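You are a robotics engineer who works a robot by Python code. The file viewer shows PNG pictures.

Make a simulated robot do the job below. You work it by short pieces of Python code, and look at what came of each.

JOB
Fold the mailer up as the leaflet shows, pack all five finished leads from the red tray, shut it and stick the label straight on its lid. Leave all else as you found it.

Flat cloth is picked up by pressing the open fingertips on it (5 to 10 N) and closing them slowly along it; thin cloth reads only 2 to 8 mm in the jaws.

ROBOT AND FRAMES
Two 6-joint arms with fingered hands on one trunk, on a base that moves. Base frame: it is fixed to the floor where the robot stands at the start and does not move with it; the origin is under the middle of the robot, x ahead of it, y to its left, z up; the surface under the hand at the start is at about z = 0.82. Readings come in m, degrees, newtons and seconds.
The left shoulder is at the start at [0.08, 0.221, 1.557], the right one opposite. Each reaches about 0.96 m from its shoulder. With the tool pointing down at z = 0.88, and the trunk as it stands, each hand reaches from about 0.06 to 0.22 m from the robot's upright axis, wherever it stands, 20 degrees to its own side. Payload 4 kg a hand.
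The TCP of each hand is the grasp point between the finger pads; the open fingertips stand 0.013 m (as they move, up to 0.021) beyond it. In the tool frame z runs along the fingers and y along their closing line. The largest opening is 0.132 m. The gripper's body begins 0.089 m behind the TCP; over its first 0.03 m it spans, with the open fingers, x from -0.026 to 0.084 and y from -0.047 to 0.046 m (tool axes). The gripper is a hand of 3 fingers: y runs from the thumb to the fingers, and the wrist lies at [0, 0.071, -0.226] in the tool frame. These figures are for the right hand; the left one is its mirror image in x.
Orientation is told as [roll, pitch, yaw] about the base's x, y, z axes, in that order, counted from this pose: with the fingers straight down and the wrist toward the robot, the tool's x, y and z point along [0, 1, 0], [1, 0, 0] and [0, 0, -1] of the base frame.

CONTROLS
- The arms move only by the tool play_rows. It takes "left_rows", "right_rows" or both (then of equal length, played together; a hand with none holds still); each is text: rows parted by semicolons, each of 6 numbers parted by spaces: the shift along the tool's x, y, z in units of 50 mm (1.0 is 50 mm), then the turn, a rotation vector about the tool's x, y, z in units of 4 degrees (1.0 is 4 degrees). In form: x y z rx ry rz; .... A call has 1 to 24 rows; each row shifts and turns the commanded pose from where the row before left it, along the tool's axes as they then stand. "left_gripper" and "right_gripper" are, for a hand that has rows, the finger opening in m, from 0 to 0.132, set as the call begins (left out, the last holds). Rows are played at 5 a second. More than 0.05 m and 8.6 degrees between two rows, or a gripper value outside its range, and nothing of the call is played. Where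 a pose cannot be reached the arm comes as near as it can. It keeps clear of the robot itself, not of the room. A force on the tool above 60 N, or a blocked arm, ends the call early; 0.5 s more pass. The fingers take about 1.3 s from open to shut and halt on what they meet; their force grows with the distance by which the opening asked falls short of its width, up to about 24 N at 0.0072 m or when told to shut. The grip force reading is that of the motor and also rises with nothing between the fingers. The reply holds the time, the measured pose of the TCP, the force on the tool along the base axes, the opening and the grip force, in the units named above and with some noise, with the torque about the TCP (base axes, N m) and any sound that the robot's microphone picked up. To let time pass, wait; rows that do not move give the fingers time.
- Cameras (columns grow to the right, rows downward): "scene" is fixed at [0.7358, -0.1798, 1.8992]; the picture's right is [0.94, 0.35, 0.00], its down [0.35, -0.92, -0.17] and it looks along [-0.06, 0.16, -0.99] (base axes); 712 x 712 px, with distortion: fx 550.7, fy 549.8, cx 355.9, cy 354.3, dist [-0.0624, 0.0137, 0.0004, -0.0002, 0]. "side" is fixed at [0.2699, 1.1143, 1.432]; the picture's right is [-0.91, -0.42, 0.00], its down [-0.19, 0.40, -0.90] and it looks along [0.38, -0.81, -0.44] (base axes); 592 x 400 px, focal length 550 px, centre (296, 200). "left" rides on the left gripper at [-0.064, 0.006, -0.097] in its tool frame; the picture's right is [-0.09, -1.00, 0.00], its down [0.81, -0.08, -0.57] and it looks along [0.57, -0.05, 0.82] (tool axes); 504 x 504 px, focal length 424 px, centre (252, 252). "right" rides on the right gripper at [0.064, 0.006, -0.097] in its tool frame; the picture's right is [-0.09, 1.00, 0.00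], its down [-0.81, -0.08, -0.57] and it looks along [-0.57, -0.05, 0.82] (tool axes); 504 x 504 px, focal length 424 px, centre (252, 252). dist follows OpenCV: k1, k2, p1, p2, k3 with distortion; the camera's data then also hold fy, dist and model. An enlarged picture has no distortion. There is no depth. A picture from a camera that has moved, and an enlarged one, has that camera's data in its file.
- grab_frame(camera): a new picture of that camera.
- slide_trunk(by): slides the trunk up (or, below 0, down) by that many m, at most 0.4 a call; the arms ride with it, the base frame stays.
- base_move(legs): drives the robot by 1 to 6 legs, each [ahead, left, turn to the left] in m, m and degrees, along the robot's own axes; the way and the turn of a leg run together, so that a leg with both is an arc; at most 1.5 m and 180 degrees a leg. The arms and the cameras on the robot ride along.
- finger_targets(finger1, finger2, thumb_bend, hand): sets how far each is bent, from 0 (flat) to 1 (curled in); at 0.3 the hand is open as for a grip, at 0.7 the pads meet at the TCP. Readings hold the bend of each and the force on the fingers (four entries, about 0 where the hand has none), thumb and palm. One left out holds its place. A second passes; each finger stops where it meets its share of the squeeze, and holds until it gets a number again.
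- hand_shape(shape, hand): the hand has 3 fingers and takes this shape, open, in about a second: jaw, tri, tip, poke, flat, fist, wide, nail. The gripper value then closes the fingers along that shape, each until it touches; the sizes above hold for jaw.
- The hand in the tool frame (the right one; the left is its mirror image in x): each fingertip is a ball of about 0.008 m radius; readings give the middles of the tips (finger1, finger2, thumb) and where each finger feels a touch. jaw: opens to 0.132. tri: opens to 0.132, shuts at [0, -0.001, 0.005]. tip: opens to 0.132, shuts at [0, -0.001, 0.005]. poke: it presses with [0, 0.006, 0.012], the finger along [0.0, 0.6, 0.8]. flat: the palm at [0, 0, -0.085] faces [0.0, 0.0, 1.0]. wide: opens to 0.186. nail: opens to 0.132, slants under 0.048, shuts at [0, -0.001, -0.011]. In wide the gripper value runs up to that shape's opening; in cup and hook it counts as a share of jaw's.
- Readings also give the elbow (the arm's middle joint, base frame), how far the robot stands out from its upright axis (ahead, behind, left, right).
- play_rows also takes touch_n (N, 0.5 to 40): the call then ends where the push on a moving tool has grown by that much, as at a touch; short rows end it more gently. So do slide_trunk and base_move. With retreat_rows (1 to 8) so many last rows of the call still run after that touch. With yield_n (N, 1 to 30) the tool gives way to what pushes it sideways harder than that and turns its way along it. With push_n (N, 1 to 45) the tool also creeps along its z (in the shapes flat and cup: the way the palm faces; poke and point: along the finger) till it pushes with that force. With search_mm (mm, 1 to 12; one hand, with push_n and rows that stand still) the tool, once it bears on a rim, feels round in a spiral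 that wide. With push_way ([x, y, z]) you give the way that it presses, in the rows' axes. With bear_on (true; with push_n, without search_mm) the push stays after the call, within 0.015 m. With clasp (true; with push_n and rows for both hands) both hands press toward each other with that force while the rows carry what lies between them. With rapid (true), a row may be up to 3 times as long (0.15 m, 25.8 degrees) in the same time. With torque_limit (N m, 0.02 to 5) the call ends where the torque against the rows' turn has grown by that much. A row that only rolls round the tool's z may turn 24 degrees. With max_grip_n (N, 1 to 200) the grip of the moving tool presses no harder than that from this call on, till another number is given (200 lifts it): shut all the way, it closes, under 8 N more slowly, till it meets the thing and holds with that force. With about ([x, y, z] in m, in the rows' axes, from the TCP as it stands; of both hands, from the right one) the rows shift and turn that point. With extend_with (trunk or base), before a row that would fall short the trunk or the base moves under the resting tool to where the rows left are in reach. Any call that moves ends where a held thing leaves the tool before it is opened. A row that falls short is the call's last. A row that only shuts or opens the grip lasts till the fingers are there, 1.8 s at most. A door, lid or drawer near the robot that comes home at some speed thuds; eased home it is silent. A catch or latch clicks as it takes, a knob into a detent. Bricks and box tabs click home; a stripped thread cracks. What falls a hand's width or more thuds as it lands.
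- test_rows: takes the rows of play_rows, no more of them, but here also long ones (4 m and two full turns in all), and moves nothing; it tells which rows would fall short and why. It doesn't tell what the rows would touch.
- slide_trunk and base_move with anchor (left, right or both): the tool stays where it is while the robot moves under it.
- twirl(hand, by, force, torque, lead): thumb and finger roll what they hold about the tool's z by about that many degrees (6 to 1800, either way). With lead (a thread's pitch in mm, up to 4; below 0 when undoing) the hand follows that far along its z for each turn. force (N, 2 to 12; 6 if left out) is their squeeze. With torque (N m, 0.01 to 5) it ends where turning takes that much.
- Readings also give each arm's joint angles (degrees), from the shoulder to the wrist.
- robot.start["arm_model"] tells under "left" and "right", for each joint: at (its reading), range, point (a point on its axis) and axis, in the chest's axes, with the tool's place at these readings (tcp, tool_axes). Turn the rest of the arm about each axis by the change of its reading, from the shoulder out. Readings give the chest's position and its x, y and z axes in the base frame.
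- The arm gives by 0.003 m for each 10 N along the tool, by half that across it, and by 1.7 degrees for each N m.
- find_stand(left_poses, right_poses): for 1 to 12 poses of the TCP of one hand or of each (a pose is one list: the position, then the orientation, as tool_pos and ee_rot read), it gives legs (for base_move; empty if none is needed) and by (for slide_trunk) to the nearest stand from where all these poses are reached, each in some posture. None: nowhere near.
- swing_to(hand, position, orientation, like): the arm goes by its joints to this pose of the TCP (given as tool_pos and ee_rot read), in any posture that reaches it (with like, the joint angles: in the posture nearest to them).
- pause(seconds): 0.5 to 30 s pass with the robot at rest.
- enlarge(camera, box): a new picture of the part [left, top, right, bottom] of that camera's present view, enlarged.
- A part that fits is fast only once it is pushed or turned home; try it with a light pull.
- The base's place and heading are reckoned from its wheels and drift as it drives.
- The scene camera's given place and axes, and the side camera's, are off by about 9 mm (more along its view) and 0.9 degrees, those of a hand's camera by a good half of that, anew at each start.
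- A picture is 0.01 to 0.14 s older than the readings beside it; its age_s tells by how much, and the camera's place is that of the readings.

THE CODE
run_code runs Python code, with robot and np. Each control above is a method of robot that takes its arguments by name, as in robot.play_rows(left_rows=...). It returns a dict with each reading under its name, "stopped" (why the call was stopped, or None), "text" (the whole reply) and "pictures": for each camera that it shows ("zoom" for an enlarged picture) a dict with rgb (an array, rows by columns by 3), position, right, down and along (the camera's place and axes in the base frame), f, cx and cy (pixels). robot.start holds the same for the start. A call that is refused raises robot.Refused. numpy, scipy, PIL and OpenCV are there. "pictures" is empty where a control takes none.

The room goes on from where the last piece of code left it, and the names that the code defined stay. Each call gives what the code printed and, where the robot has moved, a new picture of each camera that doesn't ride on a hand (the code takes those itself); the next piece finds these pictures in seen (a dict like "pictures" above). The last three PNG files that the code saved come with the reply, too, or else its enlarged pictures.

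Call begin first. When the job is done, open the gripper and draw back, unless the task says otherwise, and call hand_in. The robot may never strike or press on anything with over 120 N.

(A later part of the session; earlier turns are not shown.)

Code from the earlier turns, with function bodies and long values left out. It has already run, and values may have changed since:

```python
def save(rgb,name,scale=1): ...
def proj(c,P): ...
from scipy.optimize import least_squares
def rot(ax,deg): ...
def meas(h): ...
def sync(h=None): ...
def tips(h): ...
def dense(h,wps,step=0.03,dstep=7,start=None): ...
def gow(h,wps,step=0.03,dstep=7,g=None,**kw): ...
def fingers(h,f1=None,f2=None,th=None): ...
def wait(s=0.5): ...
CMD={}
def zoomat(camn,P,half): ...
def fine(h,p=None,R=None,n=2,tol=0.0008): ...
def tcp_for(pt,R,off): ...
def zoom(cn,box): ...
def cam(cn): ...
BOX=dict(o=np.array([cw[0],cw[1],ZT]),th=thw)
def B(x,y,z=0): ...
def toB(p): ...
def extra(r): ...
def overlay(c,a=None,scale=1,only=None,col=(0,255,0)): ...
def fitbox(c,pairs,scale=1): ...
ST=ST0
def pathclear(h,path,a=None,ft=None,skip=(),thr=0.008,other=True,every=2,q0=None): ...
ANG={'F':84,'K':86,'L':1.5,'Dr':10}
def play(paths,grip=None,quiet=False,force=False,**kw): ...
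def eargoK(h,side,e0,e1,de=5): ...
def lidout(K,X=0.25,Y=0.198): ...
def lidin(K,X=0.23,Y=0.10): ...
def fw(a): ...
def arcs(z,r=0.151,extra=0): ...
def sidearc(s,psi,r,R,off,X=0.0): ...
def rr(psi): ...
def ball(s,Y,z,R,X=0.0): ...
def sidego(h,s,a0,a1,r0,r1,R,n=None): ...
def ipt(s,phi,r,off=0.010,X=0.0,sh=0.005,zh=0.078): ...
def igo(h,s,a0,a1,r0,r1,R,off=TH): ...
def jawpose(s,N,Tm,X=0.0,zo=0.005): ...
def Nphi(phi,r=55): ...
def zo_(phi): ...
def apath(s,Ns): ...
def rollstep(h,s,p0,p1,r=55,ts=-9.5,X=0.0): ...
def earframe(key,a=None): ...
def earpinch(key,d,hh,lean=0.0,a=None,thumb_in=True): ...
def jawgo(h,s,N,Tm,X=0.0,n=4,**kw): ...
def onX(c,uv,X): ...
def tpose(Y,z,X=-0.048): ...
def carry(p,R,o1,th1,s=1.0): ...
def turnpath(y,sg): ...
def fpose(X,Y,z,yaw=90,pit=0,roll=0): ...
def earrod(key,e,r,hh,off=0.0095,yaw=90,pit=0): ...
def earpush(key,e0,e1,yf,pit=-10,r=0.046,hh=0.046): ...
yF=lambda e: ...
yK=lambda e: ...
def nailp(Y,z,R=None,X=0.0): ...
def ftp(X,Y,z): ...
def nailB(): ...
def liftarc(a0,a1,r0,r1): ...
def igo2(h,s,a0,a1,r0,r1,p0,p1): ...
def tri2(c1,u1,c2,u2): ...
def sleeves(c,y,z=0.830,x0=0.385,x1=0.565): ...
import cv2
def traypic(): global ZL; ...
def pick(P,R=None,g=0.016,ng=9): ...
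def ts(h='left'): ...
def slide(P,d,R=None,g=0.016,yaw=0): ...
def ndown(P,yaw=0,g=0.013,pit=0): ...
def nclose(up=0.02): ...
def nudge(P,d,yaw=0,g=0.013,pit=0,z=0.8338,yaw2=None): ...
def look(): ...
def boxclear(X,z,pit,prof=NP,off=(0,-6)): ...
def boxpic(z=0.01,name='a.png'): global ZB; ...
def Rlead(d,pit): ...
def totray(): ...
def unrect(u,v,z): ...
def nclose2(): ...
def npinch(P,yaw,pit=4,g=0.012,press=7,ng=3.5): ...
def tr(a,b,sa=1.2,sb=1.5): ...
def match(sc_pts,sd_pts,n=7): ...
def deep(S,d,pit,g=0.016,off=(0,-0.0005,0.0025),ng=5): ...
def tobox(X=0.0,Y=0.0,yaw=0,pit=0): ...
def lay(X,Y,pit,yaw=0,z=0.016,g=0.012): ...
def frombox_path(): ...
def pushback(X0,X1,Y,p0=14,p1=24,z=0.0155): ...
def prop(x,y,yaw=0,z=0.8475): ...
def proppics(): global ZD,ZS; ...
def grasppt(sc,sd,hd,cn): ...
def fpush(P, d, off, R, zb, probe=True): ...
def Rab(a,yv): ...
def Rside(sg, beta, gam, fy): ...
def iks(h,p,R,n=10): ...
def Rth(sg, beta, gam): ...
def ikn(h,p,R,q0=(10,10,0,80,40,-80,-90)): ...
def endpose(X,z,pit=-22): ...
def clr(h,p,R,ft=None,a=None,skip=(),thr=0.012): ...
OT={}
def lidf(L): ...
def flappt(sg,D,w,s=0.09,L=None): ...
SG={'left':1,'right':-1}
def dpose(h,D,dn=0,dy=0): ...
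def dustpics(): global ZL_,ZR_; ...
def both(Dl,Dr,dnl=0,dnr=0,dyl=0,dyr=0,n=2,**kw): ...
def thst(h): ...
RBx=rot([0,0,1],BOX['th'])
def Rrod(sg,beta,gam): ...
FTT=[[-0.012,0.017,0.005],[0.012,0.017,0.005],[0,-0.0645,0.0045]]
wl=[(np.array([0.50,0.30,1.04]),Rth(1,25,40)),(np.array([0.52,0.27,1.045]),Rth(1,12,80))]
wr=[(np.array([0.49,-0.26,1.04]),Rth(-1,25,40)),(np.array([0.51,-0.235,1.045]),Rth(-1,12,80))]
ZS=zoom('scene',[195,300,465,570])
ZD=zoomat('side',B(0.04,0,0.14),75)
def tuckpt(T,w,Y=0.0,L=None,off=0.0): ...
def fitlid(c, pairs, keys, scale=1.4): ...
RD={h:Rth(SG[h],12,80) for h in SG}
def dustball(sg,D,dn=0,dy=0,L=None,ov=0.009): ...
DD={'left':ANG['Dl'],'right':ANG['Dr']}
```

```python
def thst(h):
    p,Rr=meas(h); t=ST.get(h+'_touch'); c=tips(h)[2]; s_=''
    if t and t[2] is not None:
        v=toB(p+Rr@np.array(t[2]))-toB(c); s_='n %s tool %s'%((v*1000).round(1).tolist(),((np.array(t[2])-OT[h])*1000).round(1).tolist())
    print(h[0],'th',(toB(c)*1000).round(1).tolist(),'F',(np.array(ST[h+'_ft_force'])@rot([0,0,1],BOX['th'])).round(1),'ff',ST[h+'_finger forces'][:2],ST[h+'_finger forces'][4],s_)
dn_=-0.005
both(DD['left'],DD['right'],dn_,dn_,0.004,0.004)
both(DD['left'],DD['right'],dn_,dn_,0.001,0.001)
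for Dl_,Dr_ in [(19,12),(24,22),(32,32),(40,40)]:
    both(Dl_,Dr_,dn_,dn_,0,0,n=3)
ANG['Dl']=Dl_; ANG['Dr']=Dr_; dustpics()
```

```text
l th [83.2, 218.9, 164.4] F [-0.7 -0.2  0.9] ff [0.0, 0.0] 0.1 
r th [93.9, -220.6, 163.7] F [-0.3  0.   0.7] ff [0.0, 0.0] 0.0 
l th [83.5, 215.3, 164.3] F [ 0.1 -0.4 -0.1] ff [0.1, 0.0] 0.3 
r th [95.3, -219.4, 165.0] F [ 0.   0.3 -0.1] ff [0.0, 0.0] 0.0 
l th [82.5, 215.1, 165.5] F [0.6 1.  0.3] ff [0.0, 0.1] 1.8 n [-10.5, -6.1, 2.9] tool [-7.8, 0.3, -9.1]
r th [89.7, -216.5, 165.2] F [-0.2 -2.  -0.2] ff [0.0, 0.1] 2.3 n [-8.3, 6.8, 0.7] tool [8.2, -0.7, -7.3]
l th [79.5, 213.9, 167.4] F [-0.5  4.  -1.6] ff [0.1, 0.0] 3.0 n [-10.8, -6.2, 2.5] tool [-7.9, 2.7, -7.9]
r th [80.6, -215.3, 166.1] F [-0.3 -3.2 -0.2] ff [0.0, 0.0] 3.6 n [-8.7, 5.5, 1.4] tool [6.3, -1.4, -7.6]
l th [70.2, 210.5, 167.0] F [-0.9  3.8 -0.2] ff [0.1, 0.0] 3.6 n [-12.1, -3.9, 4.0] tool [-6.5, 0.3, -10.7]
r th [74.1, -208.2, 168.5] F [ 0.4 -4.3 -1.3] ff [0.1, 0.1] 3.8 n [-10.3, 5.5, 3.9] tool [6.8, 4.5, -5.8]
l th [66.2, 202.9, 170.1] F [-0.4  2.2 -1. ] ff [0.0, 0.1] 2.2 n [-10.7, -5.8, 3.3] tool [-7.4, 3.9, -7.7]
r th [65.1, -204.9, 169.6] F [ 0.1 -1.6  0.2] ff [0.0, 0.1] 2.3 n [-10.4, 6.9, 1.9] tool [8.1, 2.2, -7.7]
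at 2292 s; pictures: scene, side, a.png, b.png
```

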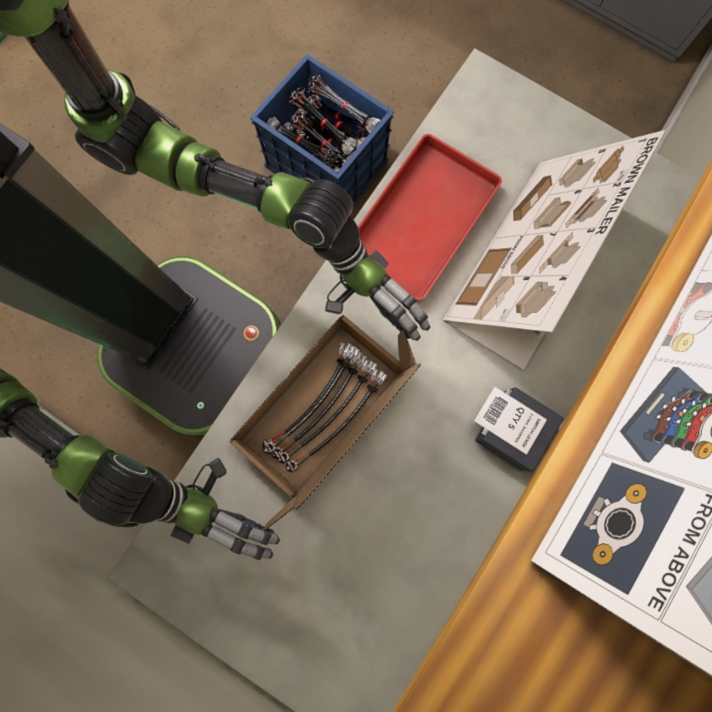

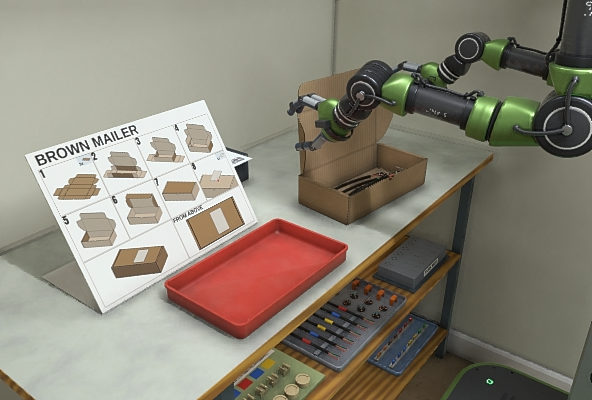

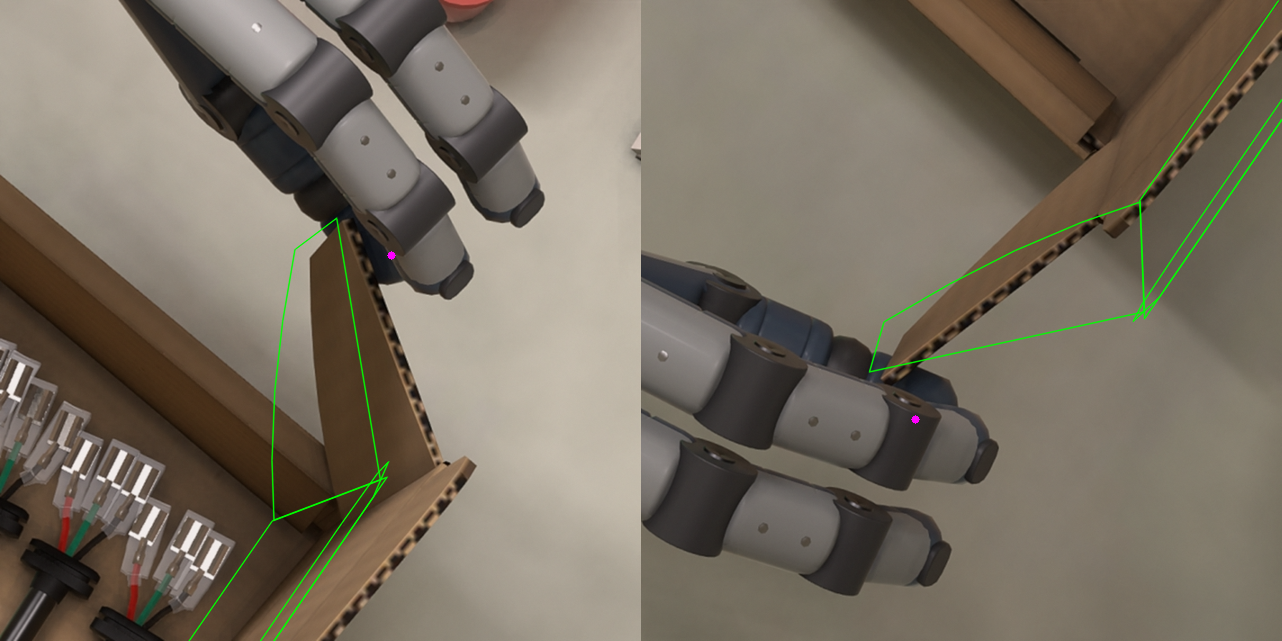

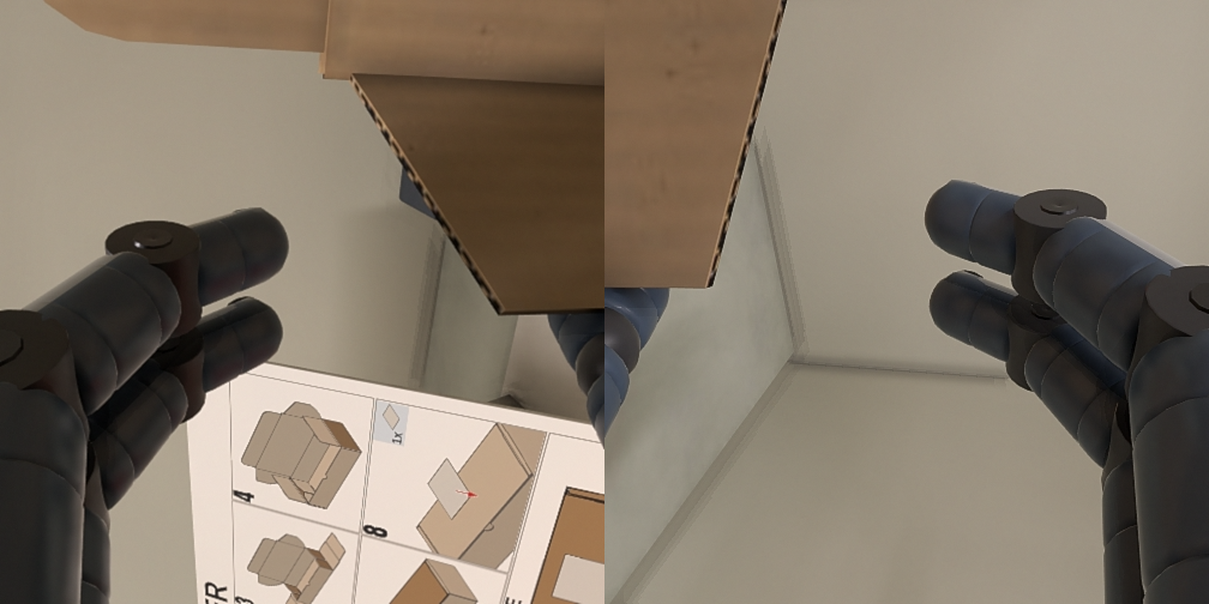

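```python
import inspect
ZS=zoom('scene',[195,300,465,570]); save(ZS['rgb'],'a.png',1.4)
save(overlay(ZS,None,1.4),'b.png',1)
sd=cam('side'); save(sd['rgb'],'c.png',2)
print(ZS['rgb'].shape)
```

```text
(712, 712, 3)
at 2292 s; pictures: a.png, b.png, c.png
```

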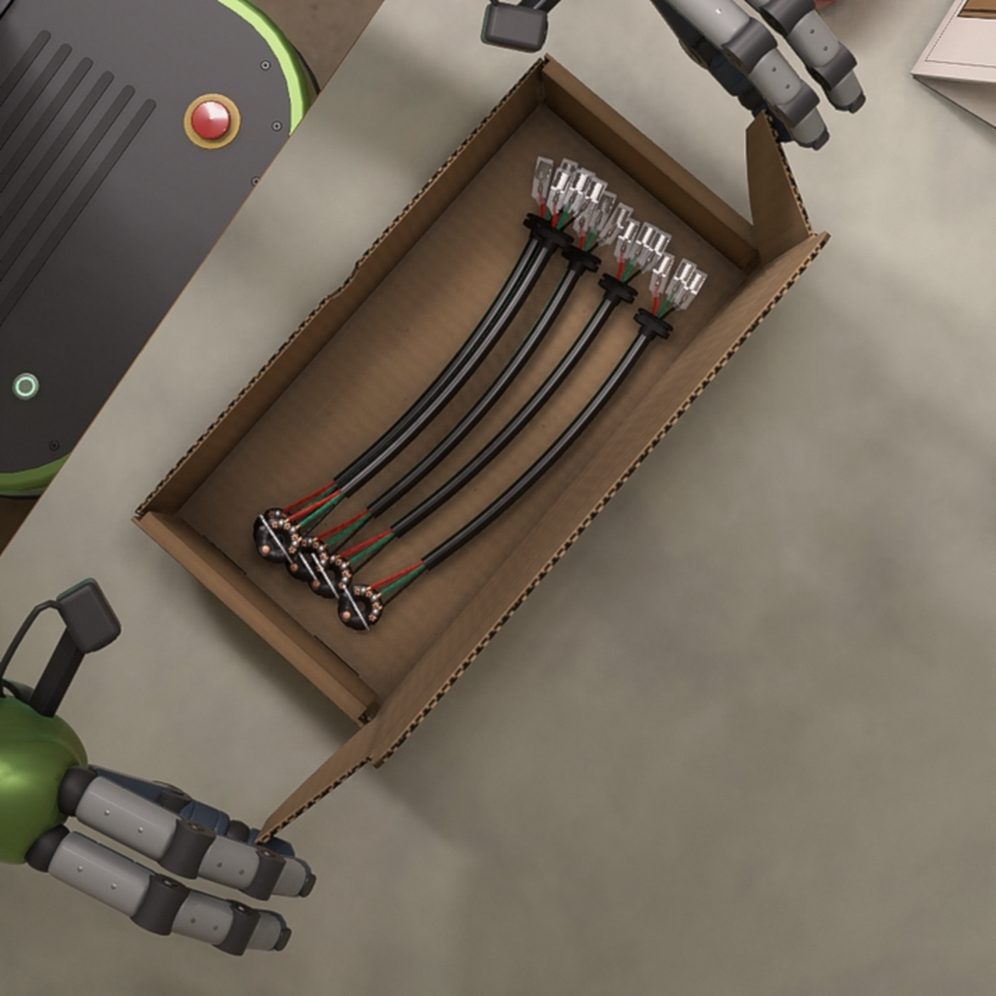

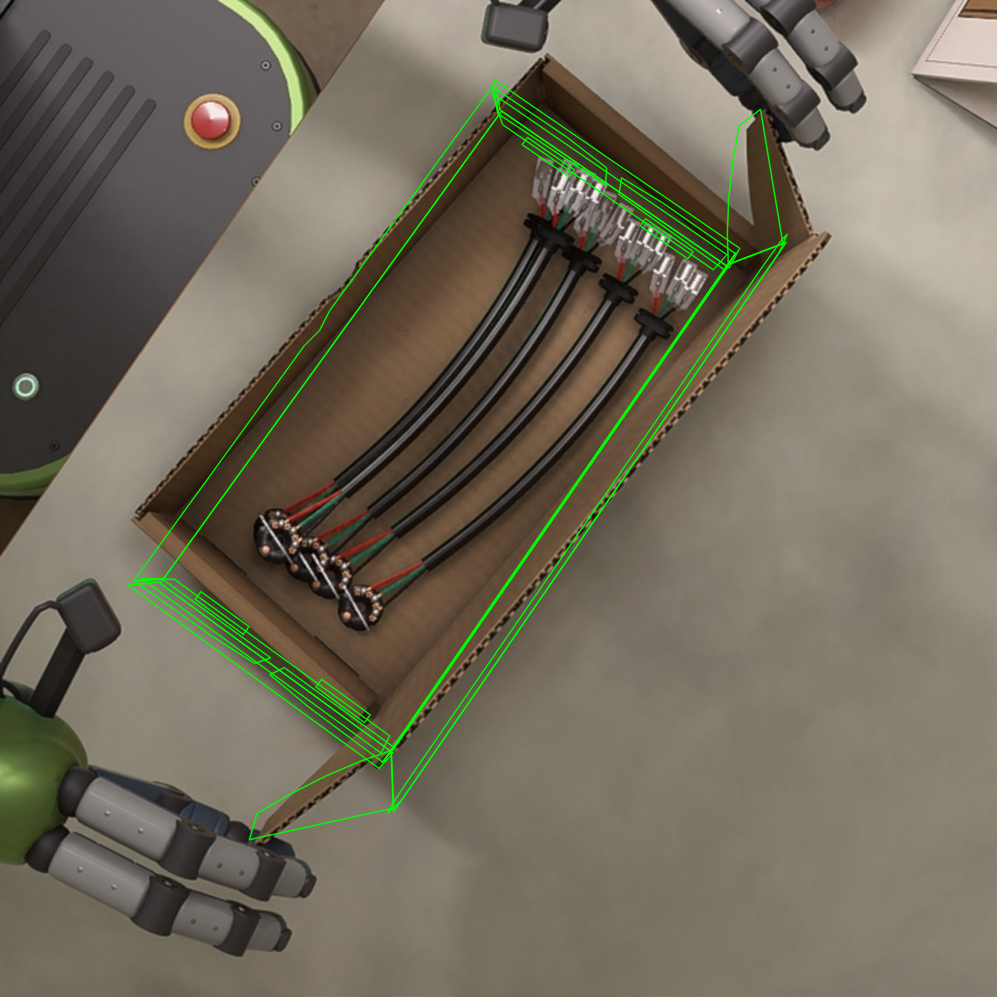

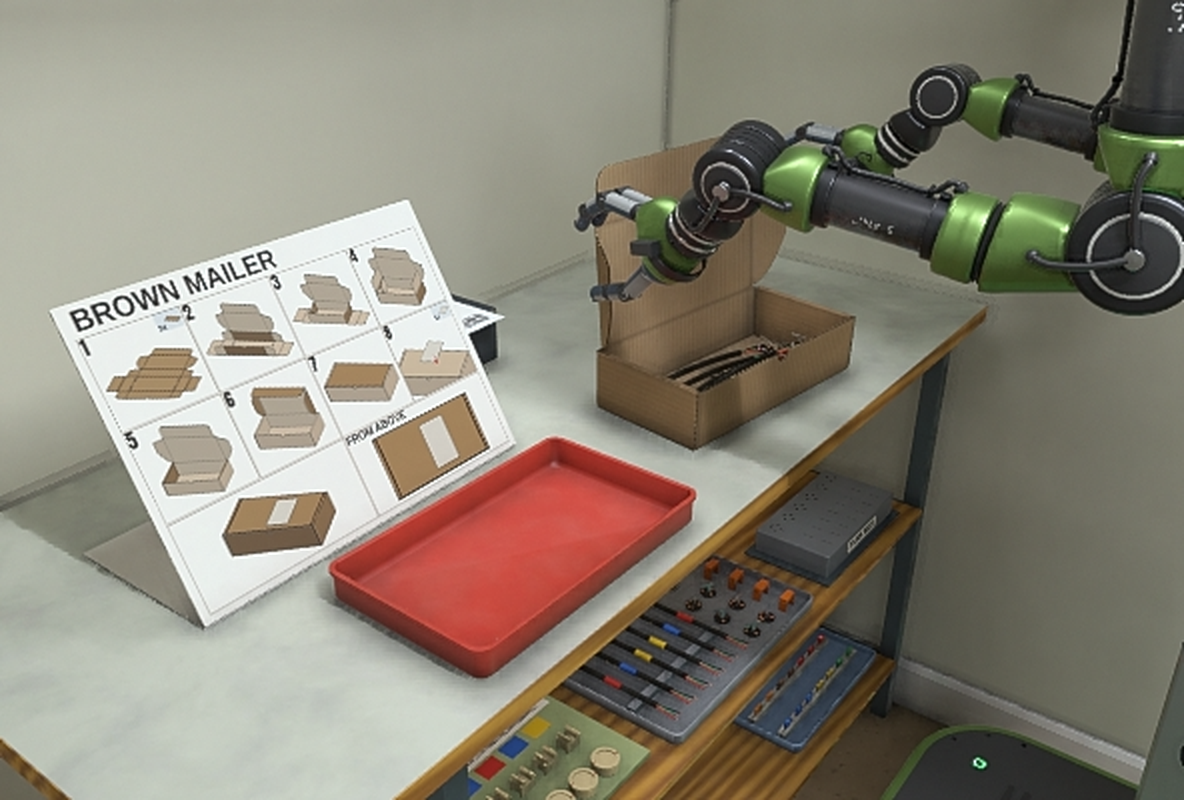

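```python
fitbox(ZS,[((-77.5,158,75),(546,57)),((-77.5,-158,75),(135,518)),((73,-158,76),(363,721))],1.4)
fitlid(ZS,[(lambda:flappt(1,ANG['Dl'],0.0635,0.122),(767,110)),(lambda:flappt(-1,ANG['Dr'],0.0635,0.122),(260,842)),(lambda:flappt(-1,0,0,0.148),(369,757)),(lambda:flappt(1,0,0,0.148),(809,237)),(lambda:tuckpt(ANG['T'],0.066,0.13),(822,247)),],['L','Dl','Dr','T'])
save(overlay(ZS,None,1.4),'b.png',1)
for h in ('left','right'): thst(h)
dustpics()
```

```text
box [ 0.5089  0.0426 -7.2664] [ 0.5 -1.3  2.   2.2 -2.4 -0.9]
{'L': -4.7, 'Dl': 55.7, 'Dr': 10.4, 'T': -0.5} [-1.2 -4.6 -3.8  3.   1.4  1.7  4.6 -3.2 -4.   4.6]
l th [48.8, 188.8, 170.1] F [-0.7  2.1 -1. ] ff [0.0, 0.1] 2.2 n [-10.1, -6.8, 3.3] tool [-7.4, 3.9, -7.7]
r th [87.2, -217.2, 169.6] F [ 0.3 -1.6  0.2] ff [0.0, 0.1] 2.3 n [-11.0, 5.9, 1.9] tool [8.1, 2.2, -7.7]
at 2292 s; pictures: a.png, b.png
```

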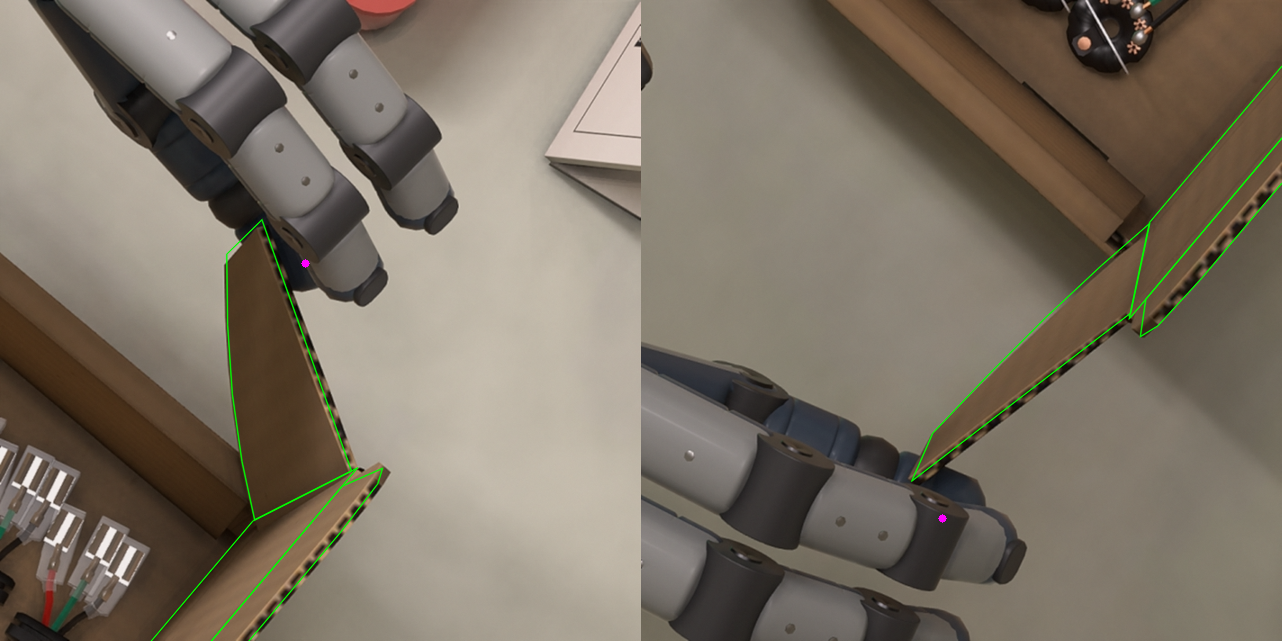

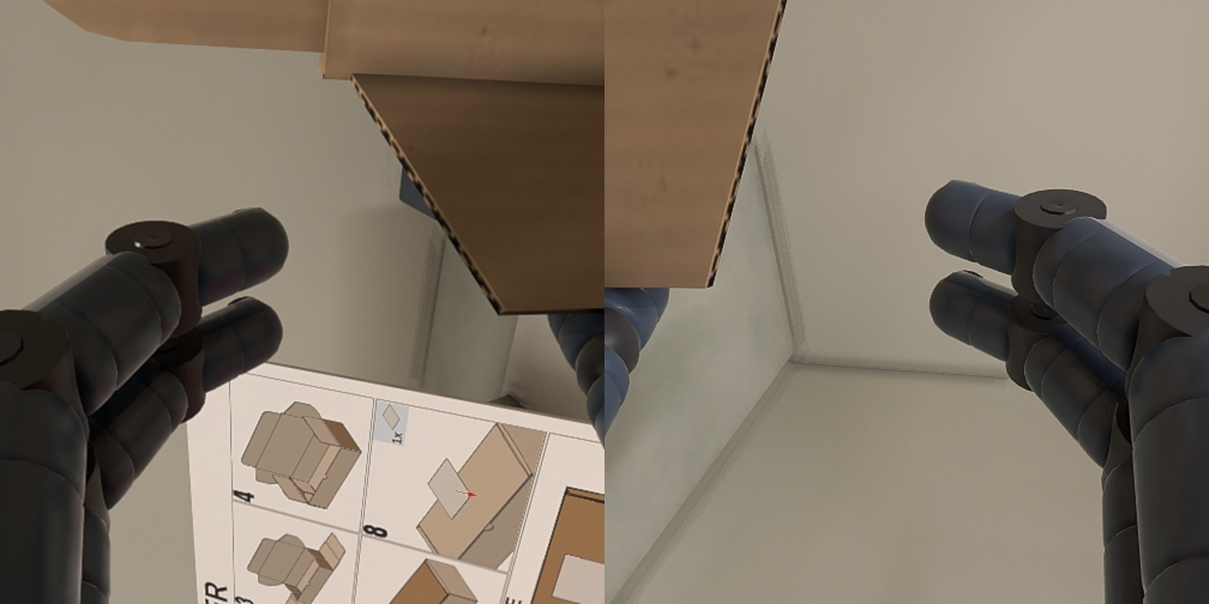

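```python
print((toB(dustball(1,55.7))*1000).round(1),(toB(dustball(-1,10.4))*1000).round(1))
RD['left']=Rth(1,12,80)
def one(h,D,dn=0,dy=0,n=3,**kw):
    p,R=dpose(h,D,dn,dy); 
    from scipy.spatial.transform import Rotation as Rot, Slerp
    sl=Slerp([0,1],Rot.from_matrix([CMD[h][1],R])); c0=CMD[h][0]+CMD[h][1]@np.array(OT[h]); c1=p+R@np.array(OT[h])
    path=[]
    for i in range(n):
        t=(i+1)/n; Ri=sl(t).as_matrix(); path.append((tcp_for(c0+(c1-c0)*t,Ri,OT[h]),Ri))
    r=play({h:path},quiet=True,**kw); wait(0.5); e=extra(r)
    if e: print(e)
    for k in ('left','right'): thst(k)
one('left',68,-0.002,0)
one('left',80,-0.002,0)
ANG['Dl']=80
dustpics()
```

```text
[ 43.5 191.2 168.9] [  84.3 -217.2  165.2]
l th [37.9, 179.9, 169.6] F [-1.   2.2 -1. ] ff [0.0, 0.0] 1.8 n [-11.9, -6.3, 3.4] tool [-8.4, 1.1, -10.8]
r th [87.8, -216.6, 169.5] F [ 0.1 -1.5 -1.1] ff [0.1, 0.0] 1.8 n [-10.7, 5.8, 2.1] tool [8.1, 2.5, -6.3]
l th [35.7, 166.6, 171.4] F [-0.7  2.1  0.1] ff [0.0, 0.1] 1.6 n [-10.0, -7.1, 2.1] tool [-8.7, 2.8, -7.5]
r th [87.5, -216.1, 170.6] F [ 0.7 -2.3 -1. ] ff [0.1, 0.0] 1.8 n [-11.3, 5.2, 2.5] tool [8.1, 3.6, -7.6]
at 2300 s; pictures: scene, side, a.png, b.png
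```

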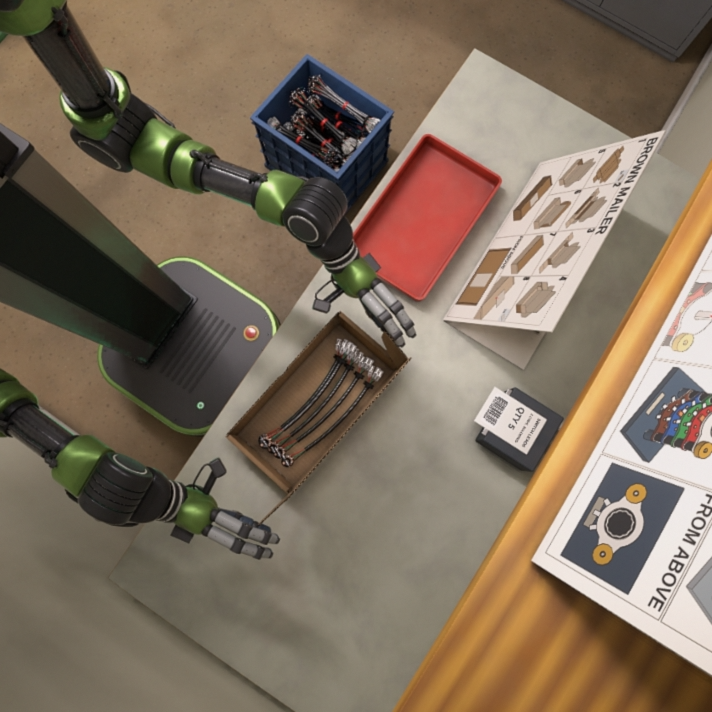

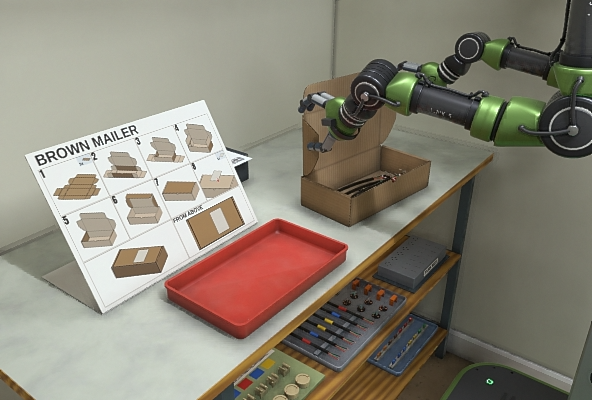

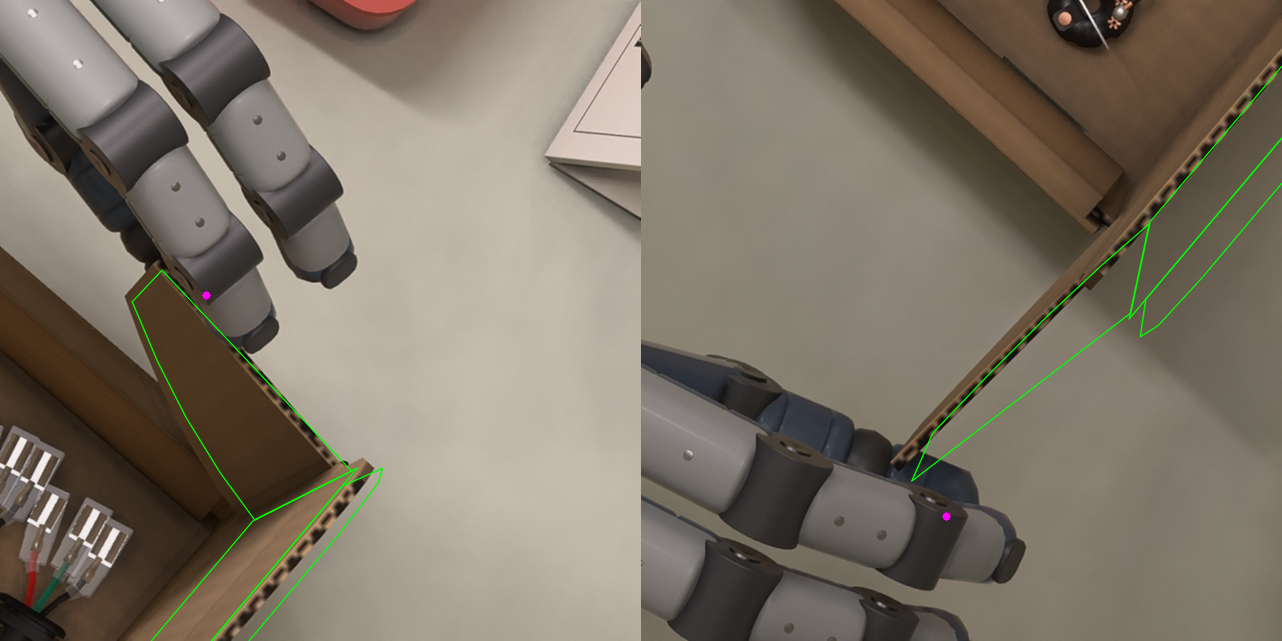

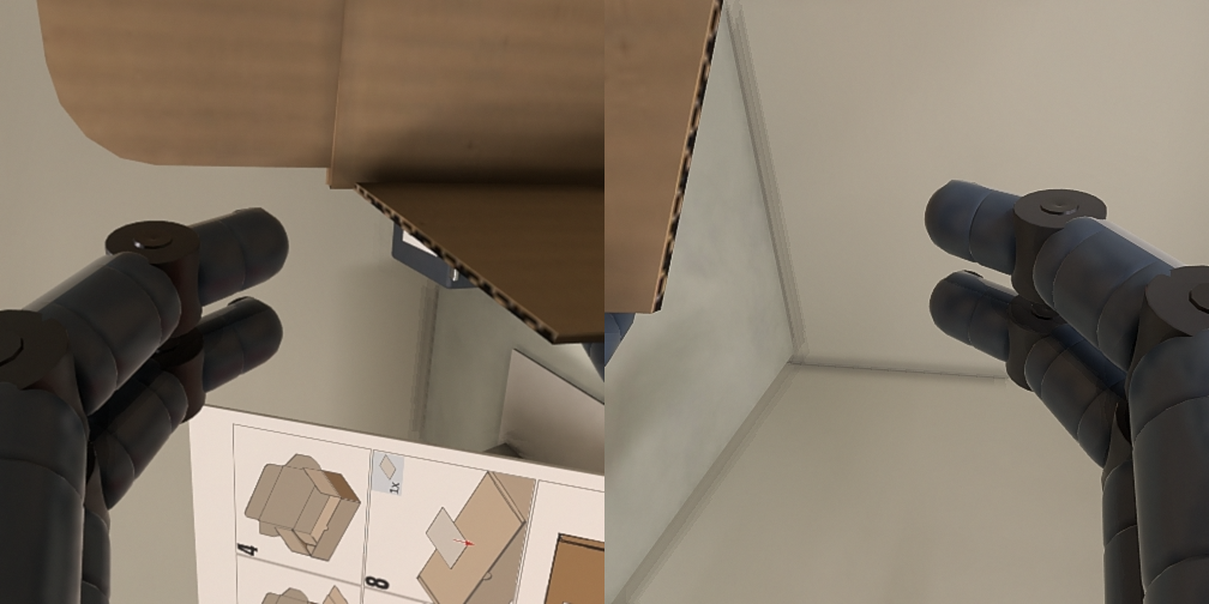

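```python
def look(sc=1.4,only=None):
    global ZS
    ZS=zoom('scene',[195,300,465,570]); save(ZS['rgb'],'a.png',sc); save(overlay(ZS,None,sc,only=only),'b.png',1)
look()
```

```text
at 2300 s; pictures: a.png, b.png
```

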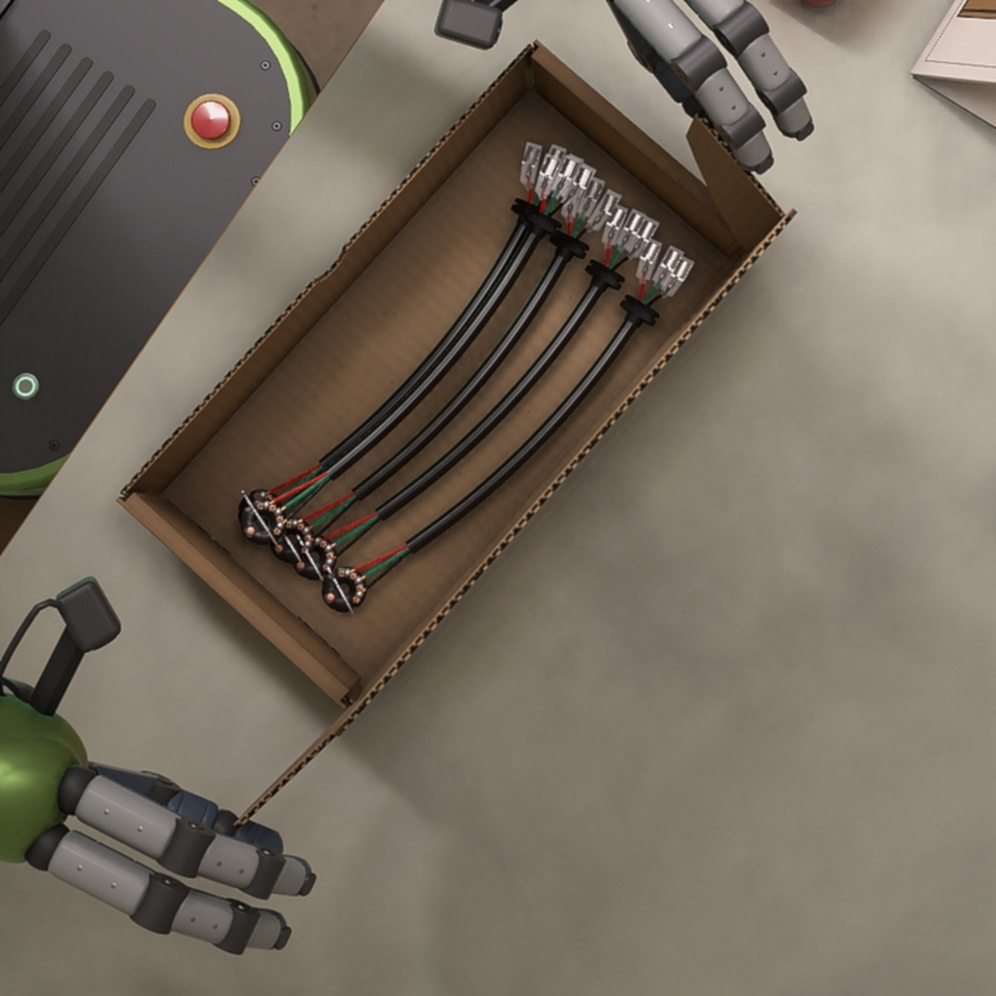

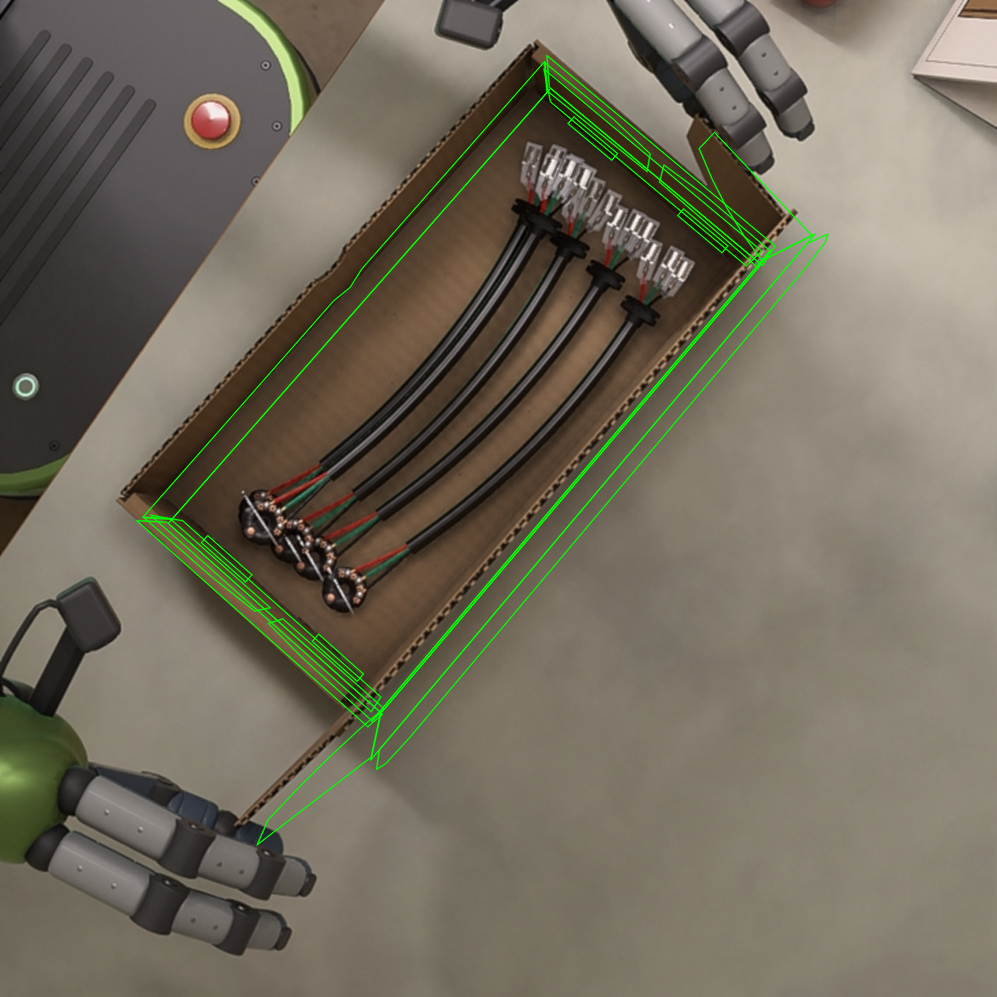

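```python
fitbox(ZS,[((-77.5,158,75),(535,42)),((-77.5,-158,75),(120,497)),((73,-158,76),(346,704))],1.4)
fitlid(ZS,[(lambda:flappt(1,ANG['Dl'],0.0635,0.122),(704,116)),(lambda:flappt(-1,ANG['Dr'],0.0635,0.122),(237,824)),(lambda:flappt(1,0,0,0.148),(781,214)),(lambda:tuckpt(ANG['T'],0.066,0.13),(789,221)),],['L','Dl','Dr','T'])
save(overlay(ZS,None,1.4),'b.png',1)
for h in ('left','right'): thst(h)
for D in (ANG['Dl'],80,90,100,110,120,130): print(D,(toB(dustball(1,D))*1000).round(1))
```

```text
box [ 0.4982  0.0456 -7.8009] [ 0.8 -1.1  2.1  3.3 -2.8 -2.2]
{'L': -3.2, 'Dl': 77.9, 'Dr': 6.9, 'T': 0.8} [-5.4 -7.3 -1.2  1.  10.3 -1.3 -1.7  2. ]
l th [45.1, 165.4, 171.4] F [-0.7  2.1  0.1] ff [0.0, 0.1] 1.6 n [-9.9, -7.2, 2.1] tool [-8.7, 2.8, -7.5]
r th [100.5, -216.9, 170.6] F [ 0.7 -2.3 -1. ] ff [0.1, 0.0] 1.8 n [-11.3, 5.1, 2.5] tool [8.1, 3.6, -7.6]
77.91975781379023 [ 31.5 169.  168.6]
80 [ 31.1 166.8 168.7]
90 [ 30.  157.5 168.7]
100 [ 30.5 148.4 168.7]
110 [ 32.5 139.8 168.6]
120 [ 35.9 131.9 168.3]
130 [ 40.5 124.9 168. ]
at 2300 s; pictures: b.png
```

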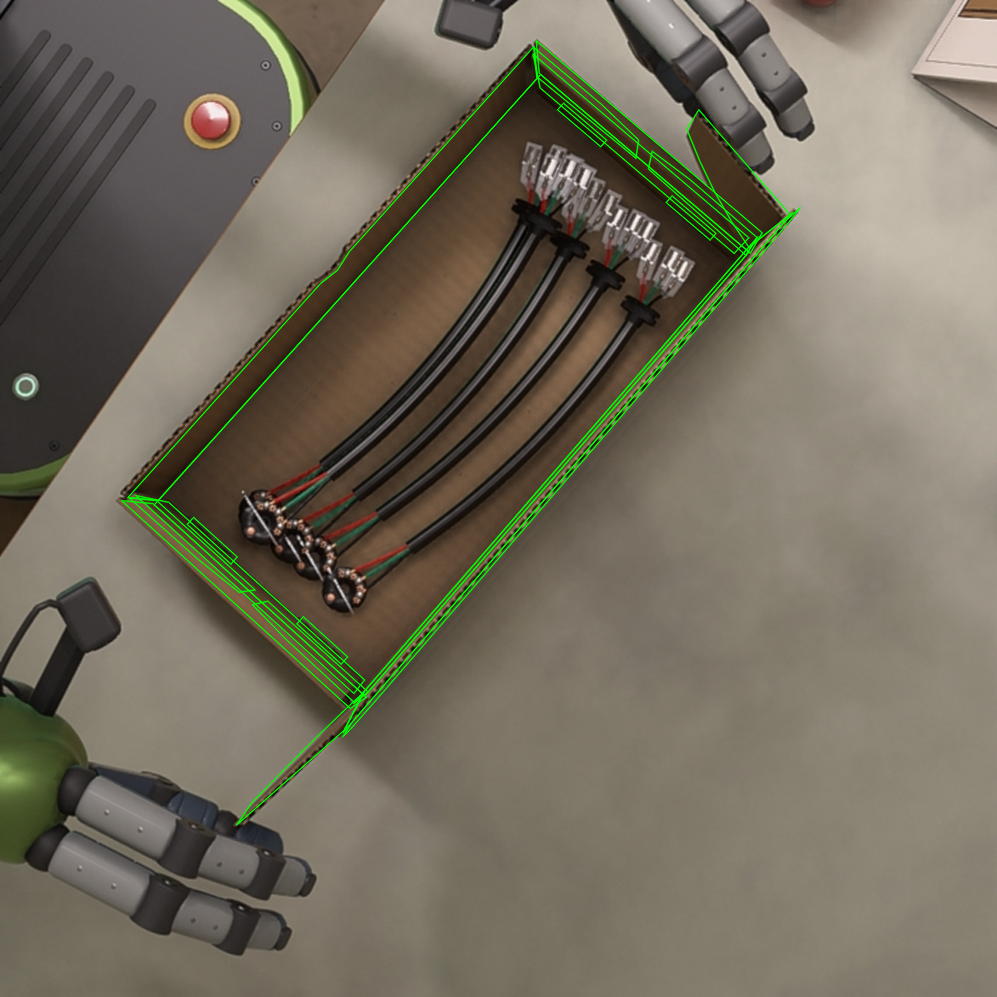

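```python
for k,v in ST.items():
    if 'finger' in k or 'touch' in k or 'tip' in k: print(k,v)
a=zoom('left',[344,200,504,400]); b=zoom('right',[0,200,160,400])
cl=cam('left'); cr=cam('right')
print(proj(cl,tips('left')[2]),proj(cr,tips('right')[2]))
save(np.hstack([a['rgb'],b['rgb']]),'a.png',0.9)
save(np.hstack([cl['rgb'],cr['rgb']]),'b.png',1.2)
ZR_=zoomat('scene',tips('right')[2],30); im=ZR_['rgb'].copy(); cv2.circle(im,tuple(np.int32(proj(ZR_,tips('right')[2])[0])),4,(255,0,255),-1); save(im,'c.png')
```

```text
left_finger_gap 0.0658
left_finger forces [0.0, 0.1, 0.0, 0.0, 1.6, 0.0]
left_fingertips [[-0.0115, 0.0171, 0.005], [0.0121, 0.0162, 0.0045], [0.0, -0.0625, 0.0059]]
right_finger_gap 0.0641
right_finger forces [0.1, 0.0, 0.0, 0.0, 1.8, 0.0]
right_fingertips [[0.0116, 0.0172, 0.0049], [-0.0124, 0.0155, 0.0054], [0.0001, -0.0618, 0.0067]]
left_touch [None, None, [-0.0087, -0.0622, -0.003]]
right_touch [None, None, [0.0081, -0.0614, -0.0031]]
[[474.3852 247.9254]] [[ 35.9055 245.6788]]
at 2300 s; pictures: a.png, b.png, c.png
```

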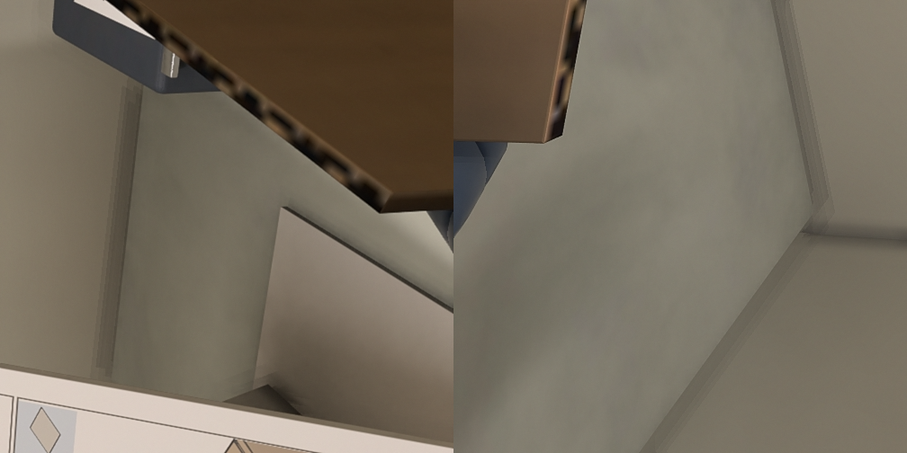

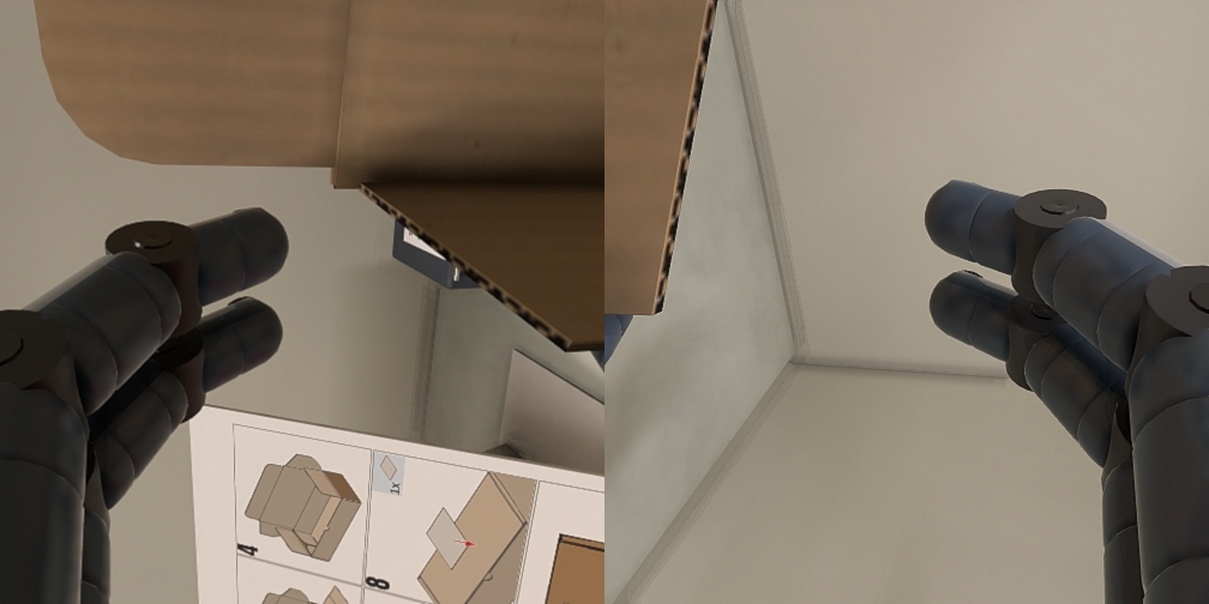

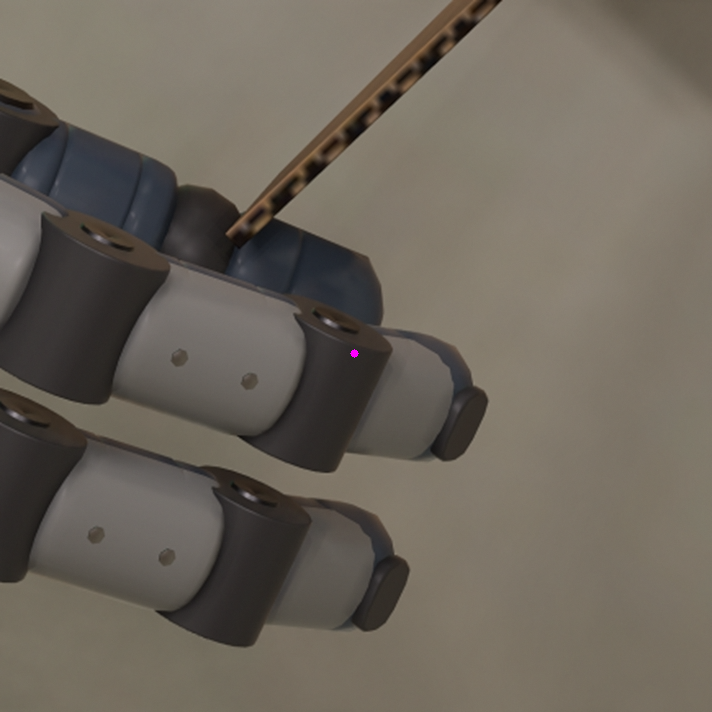

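```python
r=robot.pause(seconds=0.5); print(r['text'])
cl=cam('left'); cr=cam('right')
save(np.hstack([cl['rgb'],cr['rgb']]),'b.png',1.2)
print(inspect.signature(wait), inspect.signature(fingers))
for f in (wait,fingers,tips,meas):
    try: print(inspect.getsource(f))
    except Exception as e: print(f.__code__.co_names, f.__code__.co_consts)
```

```text
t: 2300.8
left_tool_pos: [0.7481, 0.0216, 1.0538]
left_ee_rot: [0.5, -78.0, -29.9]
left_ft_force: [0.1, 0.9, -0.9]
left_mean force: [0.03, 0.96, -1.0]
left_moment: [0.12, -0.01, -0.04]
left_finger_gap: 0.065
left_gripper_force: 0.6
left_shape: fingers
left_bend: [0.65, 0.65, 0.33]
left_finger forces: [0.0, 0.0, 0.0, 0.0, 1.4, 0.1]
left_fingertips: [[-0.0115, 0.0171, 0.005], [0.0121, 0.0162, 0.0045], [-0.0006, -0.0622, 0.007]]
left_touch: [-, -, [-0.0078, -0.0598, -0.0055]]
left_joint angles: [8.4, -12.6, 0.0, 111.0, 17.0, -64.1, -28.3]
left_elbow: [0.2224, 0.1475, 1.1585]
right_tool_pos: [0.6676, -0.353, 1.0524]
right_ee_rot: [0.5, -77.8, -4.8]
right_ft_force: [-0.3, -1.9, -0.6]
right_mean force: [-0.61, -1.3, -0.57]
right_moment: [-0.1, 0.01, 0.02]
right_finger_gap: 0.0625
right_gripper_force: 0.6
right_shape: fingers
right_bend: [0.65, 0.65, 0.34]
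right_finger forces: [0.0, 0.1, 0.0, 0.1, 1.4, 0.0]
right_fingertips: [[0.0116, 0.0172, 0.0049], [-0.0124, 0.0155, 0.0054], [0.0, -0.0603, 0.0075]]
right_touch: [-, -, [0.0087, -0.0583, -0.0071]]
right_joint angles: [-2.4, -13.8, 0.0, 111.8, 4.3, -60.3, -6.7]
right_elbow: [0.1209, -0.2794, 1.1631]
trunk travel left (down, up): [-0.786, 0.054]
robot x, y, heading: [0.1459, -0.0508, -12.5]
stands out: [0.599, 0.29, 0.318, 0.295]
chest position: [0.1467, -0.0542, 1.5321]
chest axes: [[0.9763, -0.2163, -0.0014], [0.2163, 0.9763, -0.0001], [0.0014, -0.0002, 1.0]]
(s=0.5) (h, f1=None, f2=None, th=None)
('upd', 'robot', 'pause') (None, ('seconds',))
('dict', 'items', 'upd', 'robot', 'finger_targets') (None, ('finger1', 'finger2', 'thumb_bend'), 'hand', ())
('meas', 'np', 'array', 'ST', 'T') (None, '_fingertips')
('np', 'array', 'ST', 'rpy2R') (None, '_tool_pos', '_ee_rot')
at 2302 s; pictures: scene, side, b.png
```

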